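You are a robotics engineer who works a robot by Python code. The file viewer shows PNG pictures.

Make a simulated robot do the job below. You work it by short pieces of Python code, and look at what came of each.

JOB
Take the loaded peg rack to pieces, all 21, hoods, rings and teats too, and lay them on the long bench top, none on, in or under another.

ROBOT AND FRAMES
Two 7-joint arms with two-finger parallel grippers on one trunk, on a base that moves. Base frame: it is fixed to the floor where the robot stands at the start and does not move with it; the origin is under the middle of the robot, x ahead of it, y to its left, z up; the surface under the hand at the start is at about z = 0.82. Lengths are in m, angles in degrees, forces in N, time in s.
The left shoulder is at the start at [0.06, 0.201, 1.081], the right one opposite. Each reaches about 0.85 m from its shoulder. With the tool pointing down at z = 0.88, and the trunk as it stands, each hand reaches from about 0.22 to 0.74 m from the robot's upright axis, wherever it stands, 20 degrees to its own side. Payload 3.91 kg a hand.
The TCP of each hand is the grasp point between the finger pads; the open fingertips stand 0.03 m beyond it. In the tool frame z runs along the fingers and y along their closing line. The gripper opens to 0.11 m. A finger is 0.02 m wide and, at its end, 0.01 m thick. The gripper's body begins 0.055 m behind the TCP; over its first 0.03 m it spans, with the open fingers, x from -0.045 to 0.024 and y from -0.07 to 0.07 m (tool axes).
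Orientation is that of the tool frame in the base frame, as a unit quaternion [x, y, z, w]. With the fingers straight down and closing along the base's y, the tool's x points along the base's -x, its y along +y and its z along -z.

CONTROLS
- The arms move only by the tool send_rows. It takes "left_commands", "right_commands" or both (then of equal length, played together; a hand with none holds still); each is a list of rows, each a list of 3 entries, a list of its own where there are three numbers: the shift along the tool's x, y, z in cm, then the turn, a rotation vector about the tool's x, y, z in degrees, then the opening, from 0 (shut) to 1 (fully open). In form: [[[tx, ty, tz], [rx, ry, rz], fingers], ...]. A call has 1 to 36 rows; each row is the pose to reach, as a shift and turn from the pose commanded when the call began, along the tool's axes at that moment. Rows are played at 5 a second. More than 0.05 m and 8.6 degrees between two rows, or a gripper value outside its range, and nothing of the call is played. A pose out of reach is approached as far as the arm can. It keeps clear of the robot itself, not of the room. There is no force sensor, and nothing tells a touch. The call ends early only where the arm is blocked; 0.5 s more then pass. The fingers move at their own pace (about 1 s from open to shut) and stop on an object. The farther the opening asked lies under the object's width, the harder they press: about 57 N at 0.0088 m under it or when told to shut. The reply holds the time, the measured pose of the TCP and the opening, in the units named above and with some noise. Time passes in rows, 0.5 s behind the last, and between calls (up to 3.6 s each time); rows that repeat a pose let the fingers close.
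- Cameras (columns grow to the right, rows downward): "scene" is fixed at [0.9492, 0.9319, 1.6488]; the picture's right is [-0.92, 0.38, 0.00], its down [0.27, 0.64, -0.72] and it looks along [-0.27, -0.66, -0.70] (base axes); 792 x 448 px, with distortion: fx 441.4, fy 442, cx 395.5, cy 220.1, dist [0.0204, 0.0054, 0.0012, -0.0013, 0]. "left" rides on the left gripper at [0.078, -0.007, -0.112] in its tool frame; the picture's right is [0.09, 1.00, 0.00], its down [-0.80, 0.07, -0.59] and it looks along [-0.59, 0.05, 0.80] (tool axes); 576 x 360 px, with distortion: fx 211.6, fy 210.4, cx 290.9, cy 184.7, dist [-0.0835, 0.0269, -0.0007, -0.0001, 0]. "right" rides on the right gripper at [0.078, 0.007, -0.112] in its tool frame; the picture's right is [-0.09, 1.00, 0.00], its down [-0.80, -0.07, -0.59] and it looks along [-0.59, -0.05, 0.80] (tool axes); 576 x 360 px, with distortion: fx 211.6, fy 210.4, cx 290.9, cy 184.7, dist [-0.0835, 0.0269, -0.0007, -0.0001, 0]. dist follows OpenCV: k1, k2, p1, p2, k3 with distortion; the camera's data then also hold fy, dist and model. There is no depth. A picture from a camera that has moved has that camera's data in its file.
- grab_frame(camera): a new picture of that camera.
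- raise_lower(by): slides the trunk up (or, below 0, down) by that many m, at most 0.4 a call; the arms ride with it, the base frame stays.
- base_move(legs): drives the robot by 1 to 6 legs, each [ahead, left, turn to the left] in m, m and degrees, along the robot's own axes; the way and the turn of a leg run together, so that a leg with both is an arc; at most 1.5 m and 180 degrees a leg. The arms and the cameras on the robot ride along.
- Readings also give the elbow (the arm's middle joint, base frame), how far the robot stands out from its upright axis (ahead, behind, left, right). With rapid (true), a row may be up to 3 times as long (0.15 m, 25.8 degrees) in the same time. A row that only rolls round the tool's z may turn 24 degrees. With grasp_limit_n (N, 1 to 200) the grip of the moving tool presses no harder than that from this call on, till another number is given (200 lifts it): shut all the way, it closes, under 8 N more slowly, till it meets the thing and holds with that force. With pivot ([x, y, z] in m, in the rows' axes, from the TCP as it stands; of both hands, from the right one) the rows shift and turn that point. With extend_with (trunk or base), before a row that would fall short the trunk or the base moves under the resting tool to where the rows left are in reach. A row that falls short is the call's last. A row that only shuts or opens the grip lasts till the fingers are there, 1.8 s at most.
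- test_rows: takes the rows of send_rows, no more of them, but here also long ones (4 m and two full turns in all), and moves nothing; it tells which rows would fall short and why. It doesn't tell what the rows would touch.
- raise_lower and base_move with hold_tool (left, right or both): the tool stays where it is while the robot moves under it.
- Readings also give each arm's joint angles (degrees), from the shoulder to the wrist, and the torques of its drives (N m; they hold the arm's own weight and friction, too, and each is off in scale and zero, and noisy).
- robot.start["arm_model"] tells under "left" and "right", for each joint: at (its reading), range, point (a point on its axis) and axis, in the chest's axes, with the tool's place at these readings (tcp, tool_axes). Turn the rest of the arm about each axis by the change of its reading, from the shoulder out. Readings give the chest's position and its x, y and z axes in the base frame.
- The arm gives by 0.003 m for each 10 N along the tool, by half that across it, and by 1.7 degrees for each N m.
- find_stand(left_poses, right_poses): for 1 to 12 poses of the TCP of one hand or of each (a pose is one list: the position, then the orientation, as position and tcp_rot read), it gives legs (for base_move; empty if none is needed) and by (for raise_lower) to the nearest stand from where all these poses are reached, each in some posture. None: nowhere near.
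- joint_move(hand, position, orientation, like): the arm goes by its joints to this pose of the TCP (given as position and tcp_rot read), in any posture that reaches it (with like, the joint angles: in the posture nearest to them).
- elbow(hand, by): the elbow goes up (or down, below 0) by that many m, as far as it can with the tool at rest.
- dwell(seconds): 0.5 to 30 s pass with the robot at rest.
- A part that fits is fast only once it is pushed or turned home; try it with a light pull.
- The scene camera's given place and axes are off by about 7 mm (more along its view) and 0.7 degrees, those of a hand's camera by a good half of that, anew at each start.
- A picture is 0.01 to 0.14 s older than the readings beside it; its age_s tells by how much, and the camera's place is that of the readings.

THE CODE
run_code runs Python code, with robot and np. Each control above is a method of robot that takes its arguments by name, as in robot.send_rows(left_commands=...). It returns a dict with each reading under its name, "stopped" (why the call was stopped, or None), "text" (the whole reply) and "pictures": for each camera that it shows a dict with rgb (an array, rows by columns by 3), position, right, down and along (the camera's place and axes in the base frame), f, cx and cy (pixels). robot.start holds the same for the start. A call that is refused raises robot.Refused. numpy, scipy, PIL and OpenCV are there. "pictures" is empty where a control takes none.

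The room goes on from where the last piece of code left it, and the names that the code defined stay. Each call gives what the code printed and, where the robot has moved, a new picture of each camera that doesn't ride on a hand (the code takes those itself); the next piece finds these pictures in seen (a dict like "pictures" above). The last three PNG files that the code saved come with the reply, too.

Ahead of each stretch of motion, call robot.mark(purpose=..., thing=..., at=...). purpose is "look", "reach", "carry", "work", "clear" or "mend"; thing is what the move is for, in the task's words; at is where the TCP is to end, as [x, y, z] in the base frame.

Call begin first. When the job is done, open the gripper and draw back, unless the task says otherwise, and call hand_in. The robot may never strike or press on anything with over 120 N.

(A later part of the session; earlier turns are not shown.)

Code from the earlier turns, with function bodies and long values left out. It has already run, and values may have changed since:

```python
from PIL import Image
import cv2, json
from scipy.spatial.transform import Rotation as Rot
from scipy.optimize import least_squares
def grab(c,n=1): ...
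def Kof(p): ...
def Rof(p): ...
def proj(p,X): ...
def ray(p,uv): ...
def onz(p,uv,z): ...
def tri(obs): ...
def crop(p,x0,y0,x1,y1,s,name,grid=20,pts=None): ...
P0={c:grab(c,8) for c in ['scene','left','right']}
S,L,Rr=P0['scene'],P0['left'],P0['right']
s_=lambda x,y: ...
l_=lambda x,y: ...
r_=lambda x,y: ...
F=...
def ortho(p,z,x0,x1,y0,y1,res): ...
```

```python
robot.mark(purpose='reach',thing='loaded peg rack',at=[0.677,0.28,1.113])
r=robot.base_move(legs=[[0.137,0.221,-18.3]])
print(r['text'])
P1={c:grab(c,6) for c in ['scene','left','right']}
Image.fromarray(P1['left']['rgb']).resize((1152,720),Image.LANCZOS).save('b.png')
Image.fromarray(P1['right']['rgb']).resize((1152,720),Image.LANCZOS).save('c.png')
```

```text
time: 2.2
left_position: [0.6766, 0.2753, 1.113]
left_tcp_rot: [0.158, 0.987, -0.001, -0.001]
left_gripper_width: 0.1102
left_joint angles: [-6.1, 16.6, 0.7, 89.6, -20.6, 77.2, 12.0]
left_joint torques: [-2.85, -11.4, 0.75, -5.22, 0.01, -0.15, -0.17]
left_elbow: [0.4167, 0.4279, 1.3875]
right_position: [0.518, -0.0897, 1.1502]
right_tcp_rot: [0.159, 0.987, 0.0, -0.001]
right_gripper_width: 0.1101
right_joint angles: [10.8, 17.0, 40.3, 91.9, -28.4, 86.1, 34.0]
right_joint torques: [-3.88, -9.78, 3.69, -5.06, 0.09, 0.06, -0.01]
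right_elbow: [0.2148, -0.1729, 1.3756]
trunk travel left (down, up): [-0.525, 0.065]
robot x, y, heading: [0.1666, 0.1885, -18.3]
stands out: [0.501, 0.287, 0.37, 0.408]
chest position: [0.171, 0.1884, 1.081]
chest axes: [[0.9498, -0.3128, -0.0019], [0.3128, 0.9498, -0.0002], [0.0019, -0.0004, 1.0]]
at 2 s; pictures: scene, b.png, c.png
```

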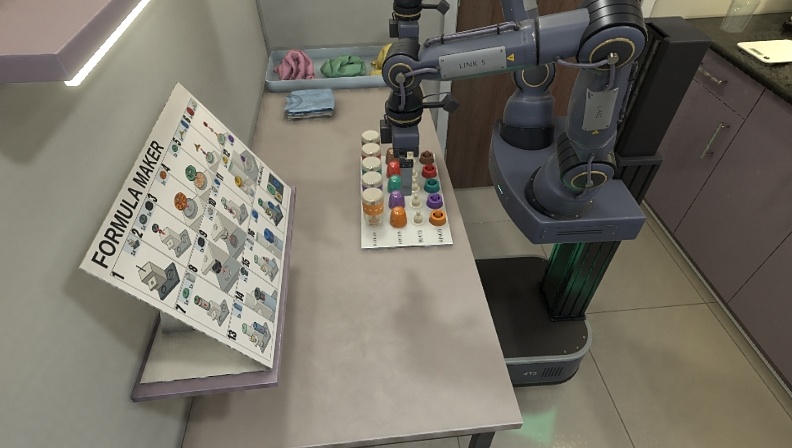

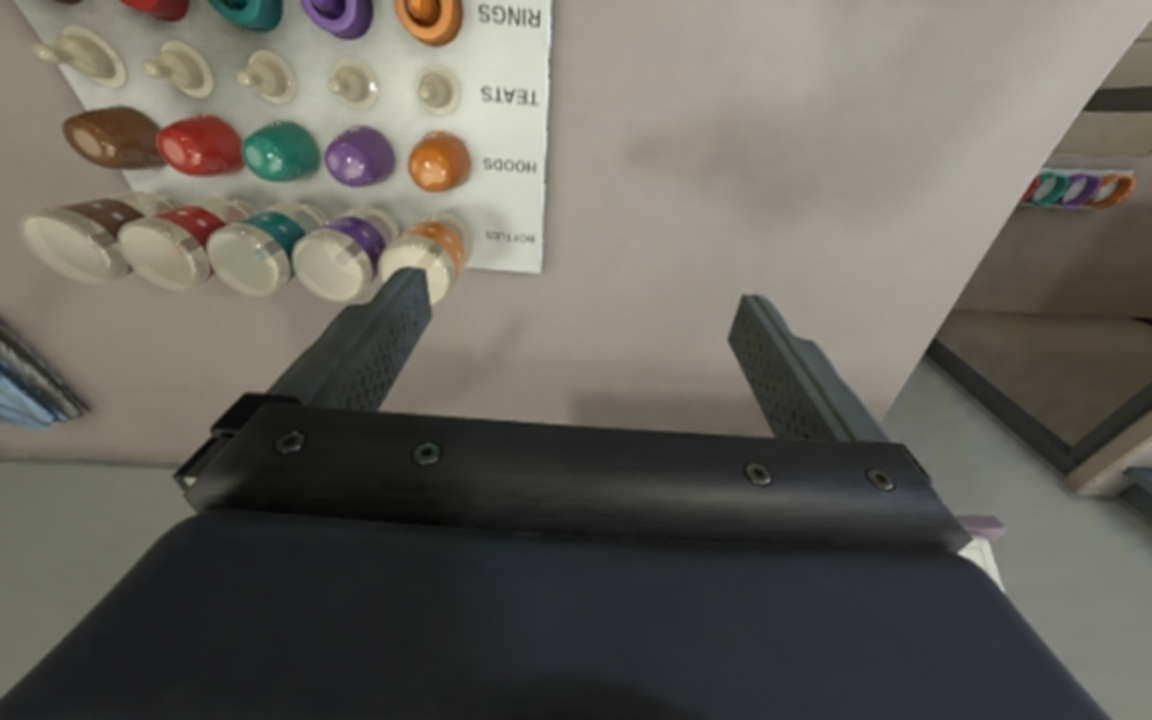

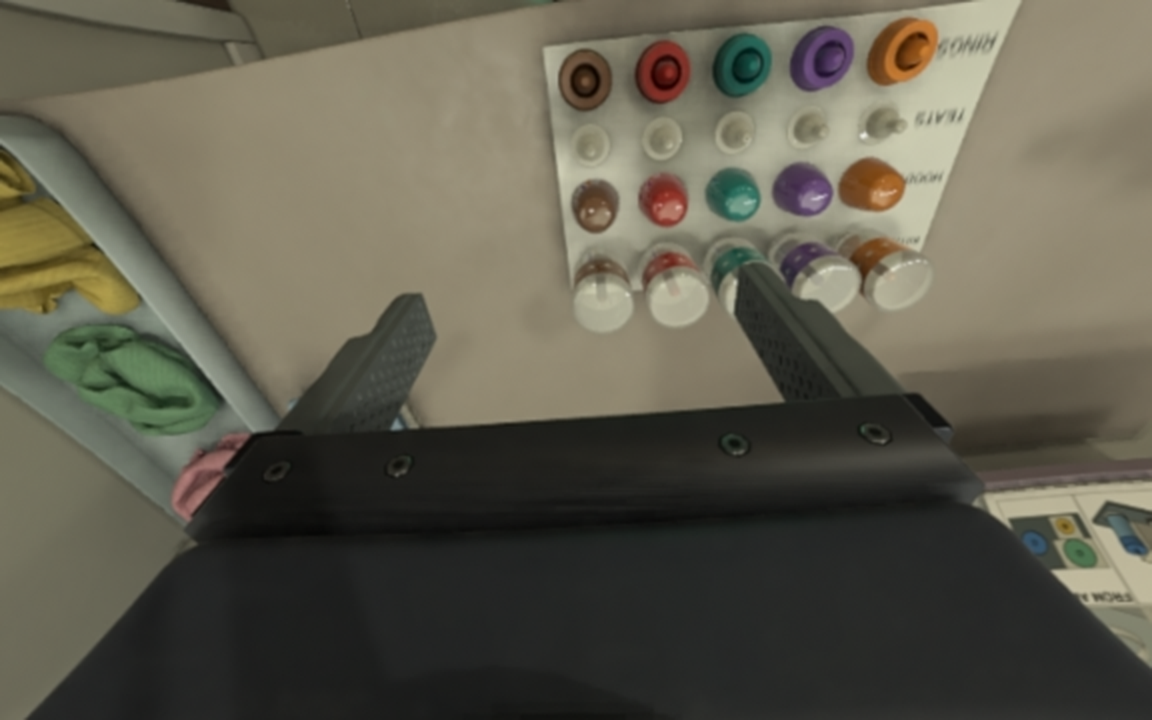

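```python
crop(P1['left'],0,0,290,165,5,'a.png')
crop(P1['right'],260,0,520,175,5,'b.png')
crop(P1['left'],480,40,576,140,8,'c.png');
```

```text
at 2 s; pictures: a.png, b.png, c.png
```

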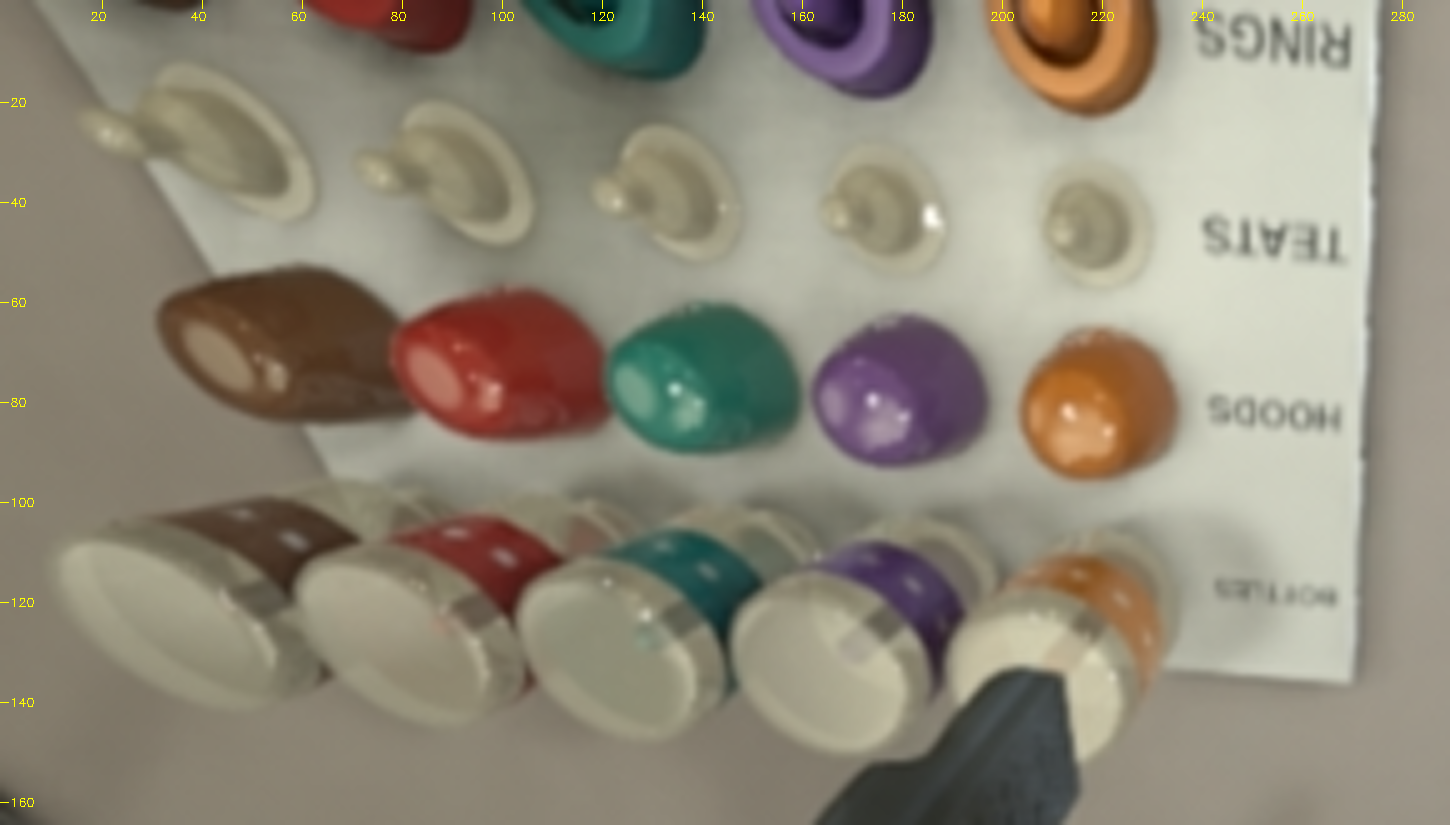

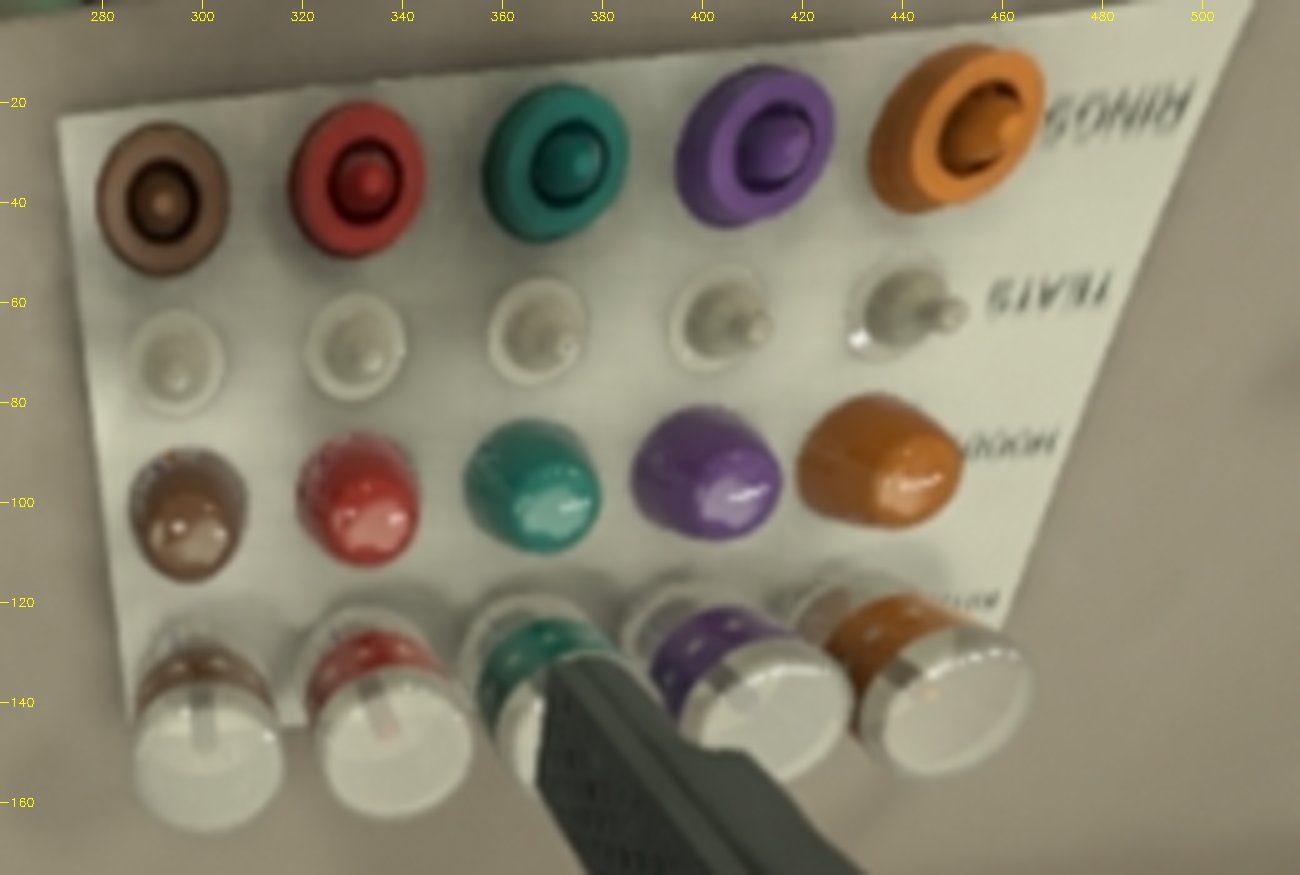

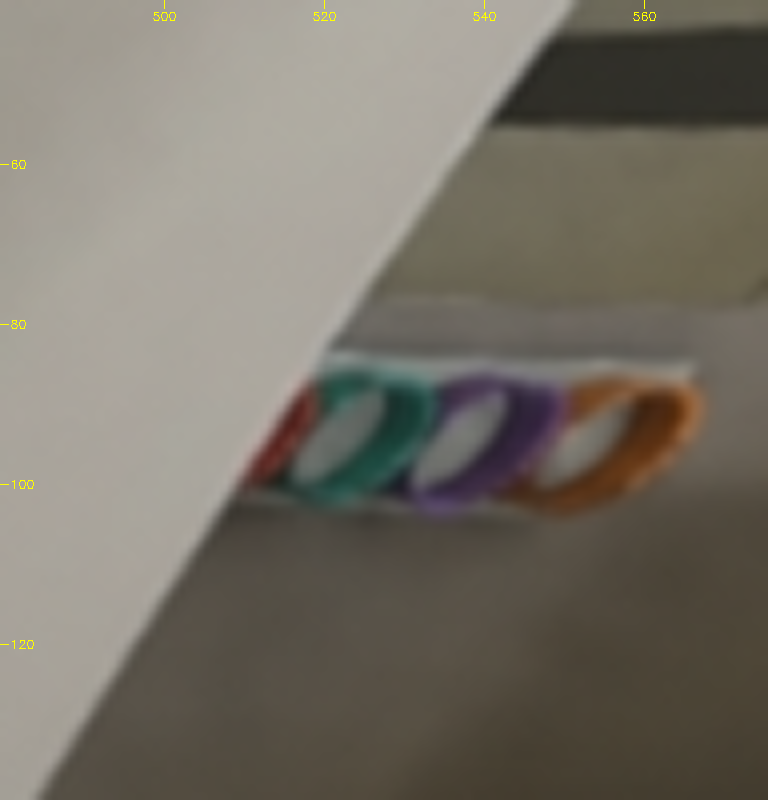

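```python
def toolpose_from_cam(p,hand):
    sg=1 if hand=='left' else -1
    return None
rd0=robot.start; rd1=r
def Tq(rd,h): return np.array(rd[h+'_position']),Rot.from_quat(rd[h+'_tcp_rot']).as_matrix()
MOUNT={}
for h in('left','right'):
    Ms=[];ts=[]
    for rd,PP in((rd0,P0),(rd1,P1)):
        t,R=Tq(rd,h); p=PP[h]
        Ms.append(Rof(p)@R); ts.append(R.T@(p['position']-t))
    print(h,ts,Ms)
    M=np.mean(Ms,0); u,s,vt=np.linalg.svd(M); MOUNT[h]=(np.mean(ts,0),u@vt)
def toolof(p,h):
    tm,M=MOUNT[h]; R=Rof(p).T@M; return p['position']-R@tm,R
ims=[]
for h in('left','right'):
    p=P1[h]; t,R=toolof(p,h)
    pts=[t+R@np.array([x,y,z]) for x in(-.01,.01) for y in(-.0551,.0551) for z in np.arange(.03,-.056,-.005)]
    pts+=[t+R@np.array([x,y,.03]) for x in(-.01,.01) for y in(-.0651,.0651)]
    ims.append(crop(p,140,120,460,230,5,None,pts=proj(p,pts)))
Image.fromarray(np.vstack(ims)).save('a.png')
```

```text
left [array([ 0.079 , -0.0066, -0.1117]), array([ 0.0784, -0.0072, -0.1117])] [array([[ 0.0876,  0.9962,  0.0019],
       [-0.8003,  0.0715, -0.5953],
       [-0.5931,  0.0506,  0.8035]]), array([[ 0.0875,  0.9962,  0.0001],
       [-0.8022,  0.0705, -0.5929],
       [-0.5906,  0.0518,  0.8053]])]
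right [array([ 0.0798,  0.0053, -0.1124]), array([ 0.08  ,  0.0063, -0.1118])] [array([[-0.0871,  0.9962, -0.0015],
       [-0.8007, -0.0709, -0.5949],
       [-0.5927, -0.0506,  0.8038]]), array([[-0.0857,  0.9963, -0.0013],
       [-0.8011, -0.0696, -0.5944],
       [-0.5923, -0.0499,  0.8041]])]
at 2 s; pictures: a.png
```

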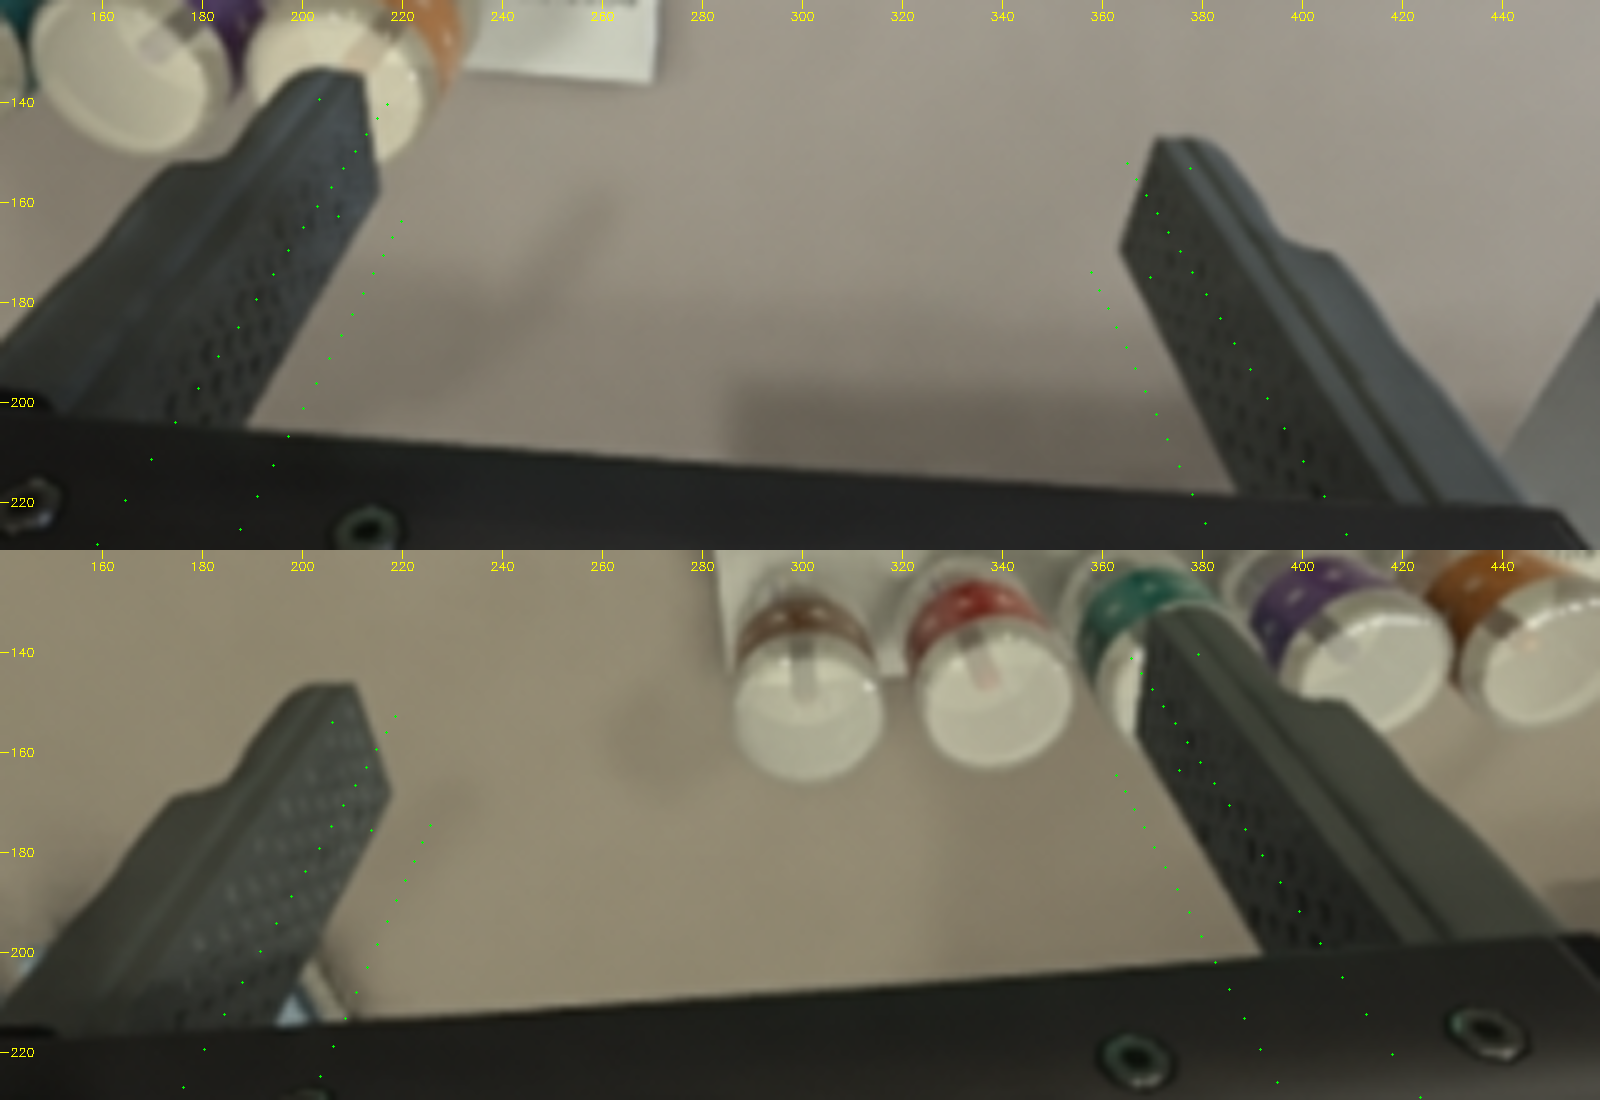

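```python
from scipy.ndimage import map_coordinates
NOM={'left':np.array([.078,-.007,-.112]),'right':np.array([.078,.007,-.112])}
MR={'left':MOUNT['left'][1],'right':MOUNT['right'][1]}
VIEWS=[]
def addview(c,p,rd,items=None):
    v=dict(c=c,p=p,lab=cv2.cvtColor(p['rgb'].astype(np.float32)/255,cv2.COLOR_RGB2Lab),items=items)
    if c!='scene':
        t,R=Tq(rd,c); R2=Rof(p).T@MR[c]
        Rm=Rot.from_matrix([R,R2]).mean().as_matrix()
        v['t']=t; v['R']=Rm; v['t2']=p['position']-Rm@NOM[c]
    VIEWS.append(v); return v
ALL=[(k,i) for k in('ring','hood') for i in range(5)]
addview('scene',P0['scene'],None,ALL)
addview('left',P0['left'],rd0,[a for a in ALL if a not in[('hood',2),('hood',3)]])
addview('right',P0['right'],rd0,[a for a in ALL if a not in[('hood',2),('hood',3),('hood',4)]])
addview('left',P1['left'],rd1,ALL); addview('right',P1['right'],rd1,ALL)
for v in VIEWS[1:]: print(v['t2']-v['t'])
# hand picked points (name -> pixel)
VIEWS[0]['pts']={k:o[1] for k,l in F.items() for o in l if o[0] is S}
VIEWS[1]['pts']={k:o[1] for k,l in F.items() for o in l if o[0] is L}
VIEWS[2]['pts']={k:o[1] for k,l in F.items() for o in l if o[0] is Rr}
a=lambda x,y:np.array([x/5-.5,y/5-.5]); b=lambda x,y:np.array([x/5+259.5,y/5-.5])
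VIEWS[3]['pts']={'C':a(1355,683),'teat0tip':a(108,130),'teat1tip':a(379,171),'teat2tip':a(613,196),'teat3tip':a(840,214),'teat4tip':a(1063,230),'bot0top':a(164,614),'bot1top':a(391,630),'bot2top':a(605,654),'bot3top':a(818,668)}
VIEWS[4]['pts']={'A':b(58,118),'teat0tip':b(176,379),'teat1tip':b(368,361),'teat2tip':b(566,343),'teat3tip':b(755,326),'teat4tip':b(951,315),'bot0top':b(208,774),'bot1top':b(399,758),'bot4top':b(954,711),'ring0top':b(163,201),'ring1top':b(366,181),'ring2top':b(569,163),'ring3top':b(774,147),'ring4top':b(981,127)}
VIEWS[0]['pts'].update({'bot2top':s_(221,361)[1],'bot3top':s_(225,469)[1],'bot4top':s_(228,586)[1]})
PAR=dict(x=(.491,.05),y=(.067,.05),yaw=(-.319,.1),zb=(.83,.02),pitch=(.066,.003),vt=(.052,.01),vh=(.105,.01),vb=(.165,.01),
 rr0=(.022,.01),rr1=(.020,.01),rh=(.022,.01),hr0=(.0225,.01),hr1=(.018,.01),hh1=(.032,.003),hr2=(.011,.005),hh2=(.045,.01),
 tt=(.035,.01),bt=(.1,.01),u0=(-.165,.01),u1=(.22,.01),v0=(-.027,.01),v1=(.198,.01))
for c,(a_,b_,c_) in dict(scene=(.007,.012,.012),left=(.003,.006,.007),right=(.003,.006,.007)).items():
    for j in range(3): PAR[f'{c}t{j}']=(0,a_ if j<2 else b_); PAR[f'{c}r{j}']=(0,c_)
for k in('ring','hood','teat','bot'):
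    for i in range(5): PAR[f'{k}{i}u']=(0,.0006);PAR[f'{k}{i}v']=(0,.0006)
def ensure():
    for n,v in enumerate(VIEWS):
        if v['c']!='scene':
            for j in range(3):
                PAR.setdefault(f'V{n}t{j}',(0,.0008)); PAR.setdefault(f'V{n}r{j}',(0,.0015))
    for k in PAR: Q.setdefault(k,PAR[k][0])
Q={}; ensure()
def camfix(c,p,t,R,q,n=None):
    o=dict(p); dt=np.array([q[f'{c}t{j}'] for j in range(3)]); dr=Rot.from_rotvec([q[f'{c}r{j}'] for j in range(3)]).as_matrix()
    if c=='scene': Rc=Rof(p); pos=p['position']
    else:
        if n is not None:
            t=t+[q[f'V{n}t{j}'] for j in range(3)]; R=Rot.from_rotvec([q[f'V{n}r{j}'] for j in range(3)]).as_matrix()@R
        Rc=MR[c]@R.T; pos=t+R@NOM[c]
    o['position']=pos+Rc.T@dt; o['right'],o['down'],o['along']=dr@Rc; return o
def vcam(n,q):
    v=VIEWS[n]; return camfix(v['c'],v['p'],v.get('t'),v.get('R'),q,n)
def rk(q,u,v,z=0):
    c,s=np.cos(q['yaw']),np.sin(q['yaw']); return np.array([q['x']+c*v-s*u,q['y']+s*v+c*u,q['zb']+z])
def item(q,k,i): return rk(q,(i-2)*q['pitch']+q[f'{k}{i}u'],{'ring':0,'teat':q['vt'],'hood':q['vh'],'bot':q['vb']}[k]+q[f'{k}{i}v'])
def named(q,nm):
    if nm in 'ABCD': return rk(q,q['u0' if nm in'AD' else 'u1'],q['v0' if nm in 'AB' else 'v1'])
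    k=nm[:-4]; i=int(nm[-4]); return item(q,k,i)+[0,0,q[{'teat':'tt','ring':'rh','bot':'bt'}[k]]]
TH=np.linspace(0,2*np.pi,48,endpoint=False); CIR=np.c_[np.cos(TH),np.sin(TH),0*TH]
def prof(q,k): return [(q['rr0'],0),(q['rr1'],q['rh'])] if k=='ring' else [(q['hr0'],0),(q['hr1'],q['hh1']),(q['hr2'],q['hh2'])]
def solid(q,k,i): c=item(q,k,i); return np.vstack([c+CIR*r_+[0,0,z] for r_,z in prof(q,k)])
def edges(n,q,w=3):
    v=VIEWS[n]; cam=vcam(n,q); out=[]; H,W=v['lab'].shape[:2]
    for k,i in v['items']:
        uv=proj(cam,solid(q,k,i)).astype(np.float32)
        if not np.isfinite(uv).all() or np.abs(uv).max()>2000: continue
        h=cv2.convexHull(uv).reshape(-1,2).astype(float); h2=np.roll(h,-1,0); seg=np.linalg.norm(h2-h,axis=1); cs=np.r_[0,np.cumsum(seg)]
        E=[];N=[]
        for s in np.linspace(0,cs[-1],36,endpoint=False):
            j=np.searchsorted(cs,s,'right')-1; d=(h2[j]-h[j])/seg[j]; pt=h[j]+d*(s-cs[j]); nn=np.array([d[1],-d[0]])
            if nn@(pt-h.mean(0))<0: nn=-nn
            ts=np.arange(-w-1,w+1.01,.25); ps=pt+ts[:,None]*nn
            if ps.min()<1 or ps[:,0].max()>W-2 or ps[:,1].max()>H-2: continue
            pr=np.stack([map_coordinates(v['lab'][...,c],[ps[:,1],ps[:,0]],order=1) for c in range(3)],1)
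            o=pr[-4:].mean(0); ii=pr[:4].mean(0)
            if np.hypot(o[1],o[2]-6)>12 or o[0]<45 or np.hypot(*(ii-o)[1:])<9: continue
            dd=o-ii; f=(pr-ii)@dd/(dd@dd); g=np.gradient(f); m=np.argmax(g[3:-3])+3
            lo,hi=max(m-6,0),min(m+7,len(g)); gg=np.clip(g[lo:hi]-.3*g[m],0,None)
            if gg.sum()<=0: continue
            E.append(pt+nn*(gg@ts[lo:hi])/gg.sum()); N.append(nn)
        if len(E)>5: out.append((k,i,np.array(E),np.array(N)))
    return out
def fit(ED,free=None):
    keys=[k for k in PAR if free is None or free(k)]; mu=np.array([PAR[k][0] for k in keys]); sd=np.array([PAR[k][1] for k in keys])
    def res(x,split=False):
        q=dict(Q); q.update(zip(keys,mu+x*sd)); R=[]; R2=[]
        for n,v in enumerate(VIEWS):
            if n not in ED: continue
            cam=vcam(n,q)
            for k,i,E,N in ED[n]:
                uv=proj(cam,solid(q,k,i)); R.append(((N@uv.T).max(1)-(N*E).sum(1))/.8)
            if v.get('pts'): R2.append(((proj(cam,[named(q,nm) for nm in v['pts']])-np.array(list(v['pts'].values())))/.6).ravel())
        R=np.concatenate(R) if R else np.zeros(0); R2=np.concatenate(R2) if R2 else np.zeros(0)
        if split: return R*.8,R2*.6
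        rb=lambda e:np.sign(e)*np.sqrt(2*(np.sqrt(1+e*e)-1))
        return np.r_[rb(R),rb(R2),x]
    s=least_squares(res,(np.array([Q[k] for k in keys])-mu)/sd,max_nfev=12,diff_step=None)
    Q.update(zip(keys,mu+s.x*sd)); C=np.linalg.inv(s.jac.T@s.jac); e,e2=res(s.x,True)
    print('edges',len(e),'med',np.median(np.abs(e)) if len(e) else 0,'pts rms',np.sqrt((e2**2).mean()) if len(e2) else 0)
    return dict(zip(keys,np.sqrt(np.diag(C))*sd))
import time; t0=time.time()
fit({n:[] for n in range(5)})
for it in range(2):
    ED={n:edges(n,Q) for n in range(5)}; SD=fit(ED)
def rep():
    print(' '.join(f'{k}={Q[k]:.4f}({SD[k]:.4f})' for k in SD if not k.startswith('V') and not(k[-1] in'uv' and k[-2].isdigit())))
rep(); print(time.time()-t0)
```

```text
[-0.0009  0.0004 -0.0003]
[-0.0018 -0.0017  0.0004]
[-0.0005 -0.     -0.0004]
[-0.0021  0.     -0.0002]
edges 0 med 0 pts rms 0.3746779782441943
edges 1253 med 0.1421479720137313 pts rms 0.4654906069728434
edges 1259 med 0.12360374033491439 pts rms 0.47294958117684255
x=0.4967(0.0022) y=0.0656(0.0019) yaw=-0.3158(0.0036) zb=0.8311(0.0035) pitch=0.0660(0.0003) vt=0.0516(0.0005) vh=0.1050(0.0006) vb=0.1673(0.0010) rr0=0.0229(0.0001) rr1=0.0191(0.0002) rh=0.0202(0.0005) hr0=0.0233(0.0001) hr1=0.0186(0.0007) hh1=0.0321(0.0026) hr2=0.0158(0.0004) hh2=0.0410(0.0008) tt=0.0331(0.0005) bt=0.0997(0.0008) u0=-0.1644(0.0010) u1=0.2198(0.0013) v0=-0.0276(0.0005) v1=0.2025(0.0013) scenet0=0.0008(0.0047) scener0=0.0005(0.0032) scenet1=0.0008(0.0044) scener1=0.0111(0.0035) scenet2=-0.0035(0.0065) scener2=0.0119(0.0042) leftt0=0.0007(0.0024) leftr0=0.0005(0.0031) leftt1=0.0012(0.0022) leftr1=0.0029(0.0030) leftt2=0.0022(0.0035) leftr2=0.0049(0.0031) rightt0=-0.0014(0.0020) rightr0=-0.0008(0.0035) rightt1=0.0007(0.0022) rightr1=-0.0003(0.0030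) rightt2=0.0036(0.0034) rightr2=-0.0054(0.0031)
30.274282455444336
at 2 s; pictures: none, as the robot has not moved
```

```python
PROF={'bot':[(.016,0),(.024,.03),(.024,.062),(.024,.088),(.022,.0997)],'teat':[(.0175,0),(.0175,.002),(.0115,.004),(.010,.015),(.004,.025),(.0045,.033)]}
def overlay(cam,box,s,name=None,items=None,extra=None):
    x0,y0,x1,y1=box; im=crop(cam,x0,y0,x1,y1,s,None)
    def pl(X,col=(0,255,0)):
        uv=proj(cam,X)
        for u,v in uv:
            if np.isfinite(u) and abs(u)<3000 and abs(v)<3000: cv2.circle(im,(int((u-x0+.5)*s),int((v-y0+.5)*s)),1,col,-1)
    for k,i in (items if items is not None else [(k,i) for k in('ring','hood','teat','bot') for i in (0,4)]):
        pf=PROF[k] if k in PROF else prof(Q,k)
        for r_,z in pf: pl(item(Q,k,i)+CIR[::2]*r_+[0,0,z])
    pl([named(Q,c) for c in 'ABCD'],(255,0,0))
    if extra is not None: pl(extra,(0,255,255))
    if name: Image.fromarray(im).save(name)
    return im
overlay(vcam(0,Q),(350,180,460,260),12,'a.png',[(k,4) for k in('ring','hood','teat','bot')])
overlay(vcam(1,Q),(65,40,185,200),8,'b.png',[(k,0) for k in('ring','hood','teat','bot')])
crop(S,490,405,540,448,16,'c.png',10)
c0,c1,c2,c3,c4=[vcam(n,Q) for n in range(5)]
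print(tri([(c0,np.array([521.6,423.8])),(c1,np.array([730/4+299.5,477/4+59.5]))]))
```

```text
(array([0.6167, 0.7206, 0.8207]), [array([0.5, 0.1]), array([-0.4,  0.2])])
at 2 s; pictures: a.png, b.png, c.png
```

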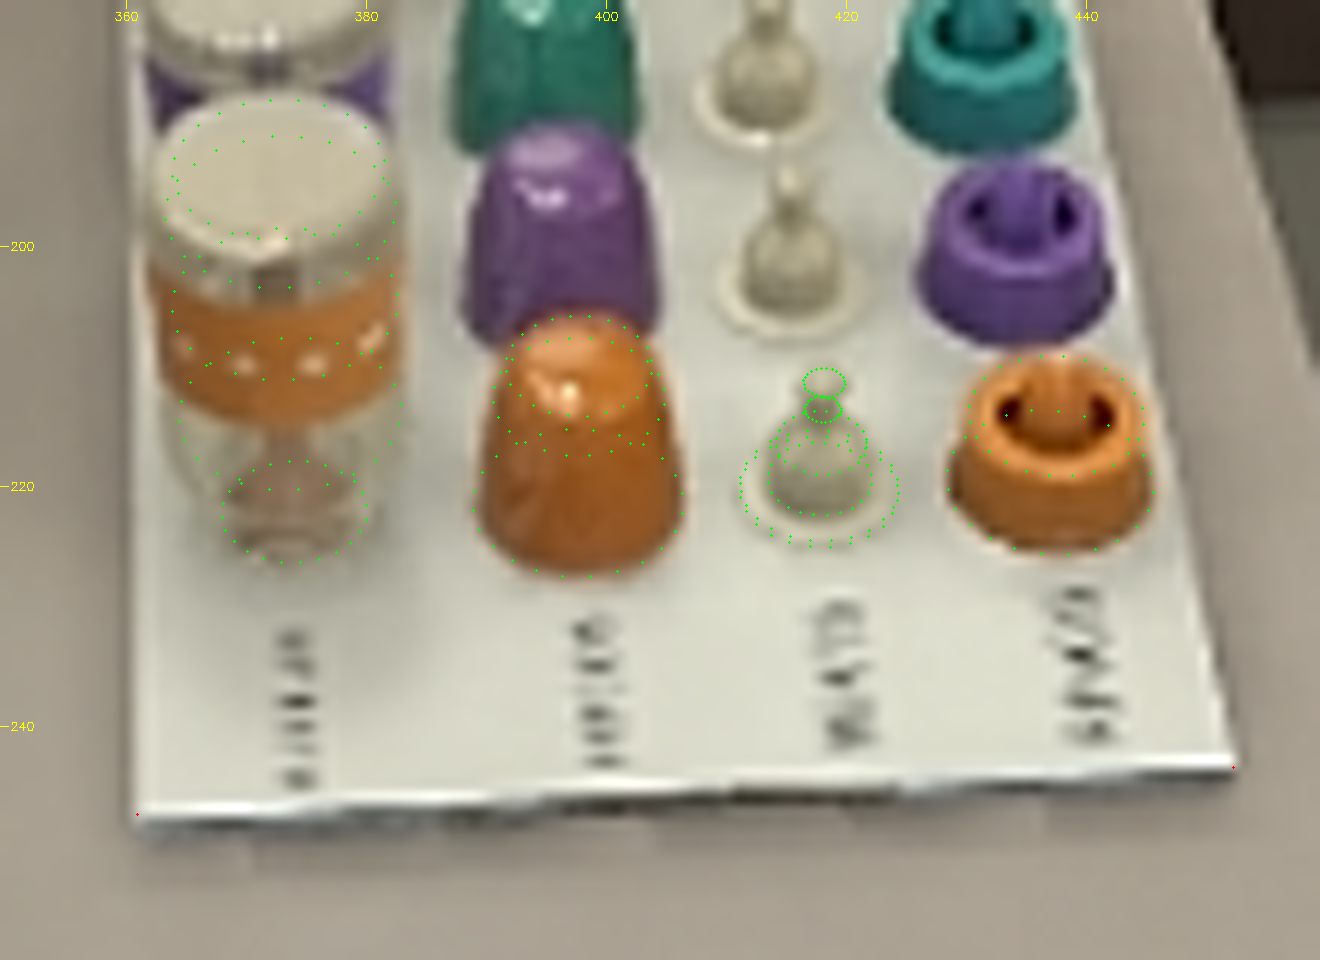

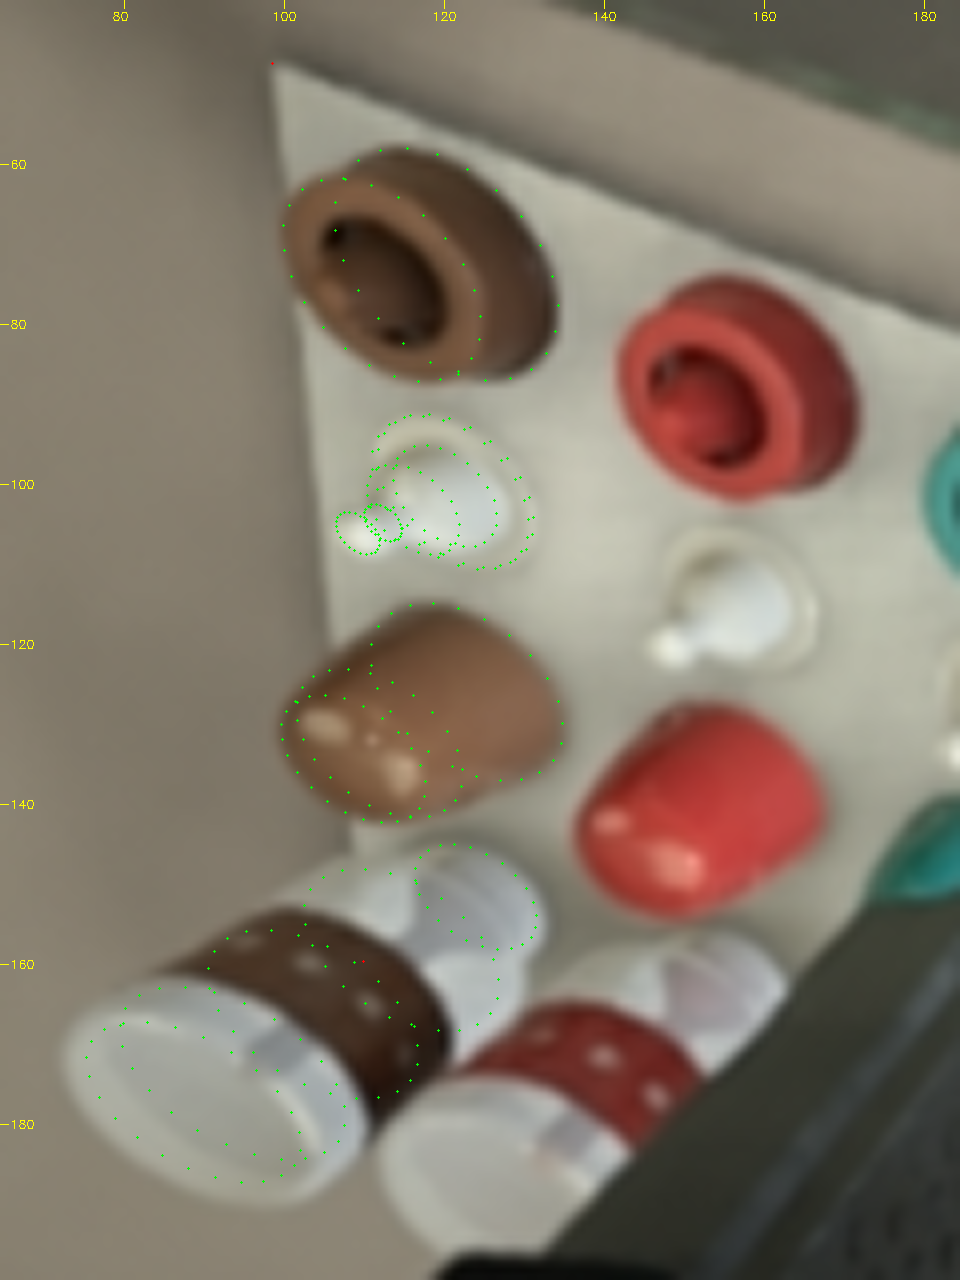

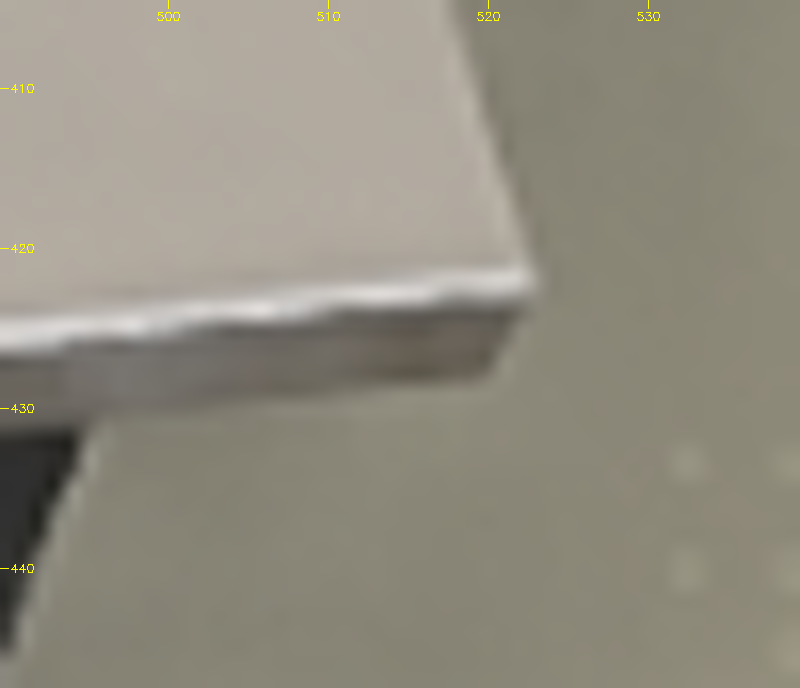

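```python
def Rdown(psi):  # psi: yaw (deg) from the rack's own forward direction
    return Rot.from_euler('z',np.degrees(YAW0)+psi,degrees=True).as_matrix()@np.diag([-1.,1,-1])
YAW0=Q['yaw']; ORG=np.array([Q['x'],Q['y']])
def W(u,v,z):
    c,s=np.cos(YAW0),np.sin(YAW0); return np.array([ORG[0]+c*v-s*u,ORG[1]+s*v+c*u,z])
def UV(X):
    c,s=np.cos(YAW0),np.sin(YAW0); d=np.array(X)[:2]-ORG; return np.array([-s*d[0]+c*d[1],c*d[0]+s*d[1],X[2]])
CMD={}
for h in('left','right'):
    t,R=Tq(rd1,h); CMD[h]=dict(t=t,R=R,g=1.0)
def mkrows(h,poses):
    c=CMD[h]
    return [[(c['R'].T@(t-c['t'])*100).round(3).tolist(),np.degrees(Rot.from_matrix(c['R'].T@R).as_rotvec()).round(3).tolist(),round(float(g),4)] for t,R,g in poses]
def path(h,wps,R=None,g=None,rad=.035,vmax=.22,acc=.55,slow0=(0,.05),slow1=(.012,.05),gwin=(.2,.7),rwin=(0,.85)):
    c=CMD[h]; P_=[c['t']]+[np.array(w,float) for w in wps]; pts=[P_[0]]
    rads=rad if hasattr(rad,'__len__') else [(rad,rad)]*(len(P_)-2)
    for j in range(1,len(P_)-1):
        a,b,d=P_[j-1],P_[j],P_[j+1]; la,lb=np.linalg.norm(b-a),np.linalg.norm(d-b)
        r1=min(rads[j-1][0],la*(1 if j==1 else .5)); r2=min(rads[j-1][1],lb*(1 if j==len(P_)-2 else .5))
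        A=b+(a-b)/la*r1; B=b+(d-b)/lb*r2
        pts+=[(1-s)**2*A+2*s*(1-s)*b+s*s*B for s in np.linspace(0,1,16)]
    pts.append(P_[-1]); pts=np.array(pts); s=np.r_[0,np.cumsum(np.linalg.norm(np.diff(pts,axis=0),axis=1))]; Ltot=s[-1]
    ss=np.linspace(0,Ltot,600); v=np.full(600,vmax)
    R=c['R'] if R is None else R; g=c['g'] if g is None else g
    rv=Rot.from_matrix(c['R'].T@R).as_rotvec(); ang=np.degrees(np.linalg.norm(rv))
    sm=lambda x,w:(lambda y:.5*y+.5*y*y*(3-2*y))(np.clip((x-w[0])/(w[1]-w[0]),0,1))
    dth=np.gradient(sm(ss/Ltot,rwin)*ang,ss); v=np.minimum(v,40/np.maximum(dth,1e-6))
    v[ss<=slow0[0]]=np.minimum(v[ss<=slow0[0]],slow0[1]); m=ss>=Ltot-slow1[0]; v[m]=np.minimum(v[m],slow1[1]); v[0]=v[-1]=.015
    ds=ss[1]
    for j in range(1,600): v[j]=min(v[j],np.sqrt(v[j-1]**2+2*acc*ds))
    for j in range(598,-1,-1): v[j]=min(v[j],np.sqrt(v[j+1]**2+2*acc*ds))
    T=np.r_[0,np.cumsum(ds/((v[1:]+v[:-1])/2))]; n=int(np.ceil(T[-1]/.2)); out=[]
    for tt in np.linspace(0,T[-1],n+1)[1:]:
        x=np.interp(tt,T,ss); t=np.array([np.interp(x,s,pts[:,k]) for k in range(3)])
        out.append((t,c['R']@Rot.from_rotvec(rv*sm(x/Ltot,rwin)).as_matrix(),c['g']+(g-c['g'])*sm(x/Ltot,gwin)))
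    return out
LOG=[]; LAST={}
def go(h,poses,purpose,thing,**kw):
    robot.mark(purpose=purpose,thing=thing,at=[round(float(x),4) for x in poses[-1][0]])
    r=robot.send_rows(**{h+'_commands':mkrows(h,poses)},**kw)
    CMD[h]=dict(t=poses[-1][0].copy(),R=poses[-1][1].copy(),g=poses[-1][2]); t,R=Tq(r,h)
    e=t-CMD[h]['t']; er=np.degrees(Rot.from_matrix(R@CMD[h]['R'].T).as_rotvec())
    LOG.append((h,purpose,thing,e,er,r[h+'_gripper_width'],r[h+'_joint torques'])); LAST['r']=r
    print(f"{purpose} {thing}: n={len(poses)} t={r['time']} err_mm={np.round(e*1000,1)} rot={np.round(er,1)} w={r[h+'_gripper_width']} tq={r[h+'_joint torques']} stopped={r['stopped']}")
    if r['stopped']: print(r['text']); raise RuntimeError('stopped')
    return r
PSI={'left':-50,'right':50}
for h,l in dict(left=[(.132,.167,.98),(.132,.167,.92),(.132,.167,1.03),(.115,.255,1.03),(.115,.255,.91),(.066,.167,.92),(.035,.255,1.03),(.035,.255,.91),(.132,.105,.875),(.36,.15,.87),(.066,0,.865),(.36,0,.857)],
               right=[(-.132,.167,.98),(-.132,.167,1.03),(-.205,.255,1.03),(-.205,.255,.91),(0,.167,.92),(-.045,.255,1.03),(-.045,.255,.91),(0,.105,.875),(-.37,.15,.87),(0,0,.865),(-.37,0,.857)]).items():
    t=robot.test_rows(**{h+'_commands':mkrows(h,[(W(*x),Rdown(PSI[h]),.65) for x in l])}); print(h,t['text'])
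```

```text
left every row is in reach
right every row is in reach
at 2 s; pictures: scene
```

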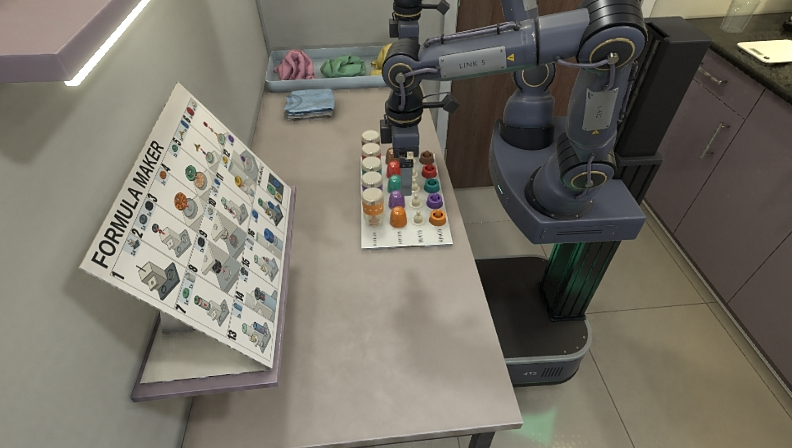

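```python
b4=item(Q,'bot',4)
ps=path('left',[b4+[0,0,.185],b4+[0,0,.152]],Rdown(-50),.072/.11,slow1=(0,.1))
r=go('left',ps,'reach','orange bottle')
print(r['left_joint angles'],r['chest position'],r['right_position'])
P2={c:grab(c,4) for c in ['scene','left','right']}; rd2=r
def hcam(h,p,rd):
    t,R=Tq(rd,h); R=Rot.from_matrix([R,Rof(p).T@MR[h]]).mean().as_matrix(); return camfix(h,p,t,R,Q)
EVERY=[(k,i) for k in('ring','hood','teat','bot') for i in range(5)]
overlay(hcam('left',P2['left'],r),(0,0,576,260),3,'a.png',EVERY)
crop(P2['scene'],300,90,480,260,6,'b.png');
```

```text
reach orange bottle: n=9 t=5.0 err_mm=[-0.2 -0.6  2.2] rot=[ 0.1 -0.1  0.1] w=0.0717 tq=[-4.37, -15.94, 1.52, -4.33, 0.06, -0.07, -0.13] stopped=None
[-8.5, 40.5, 9.2, 86.2, -28.8, 62.6, -18.5] [0.1701, 0.1877, 1.0807] [0.5172, -0.0883, 1.1512]
at 5 s; pictures: scene, a.png, b.png
```

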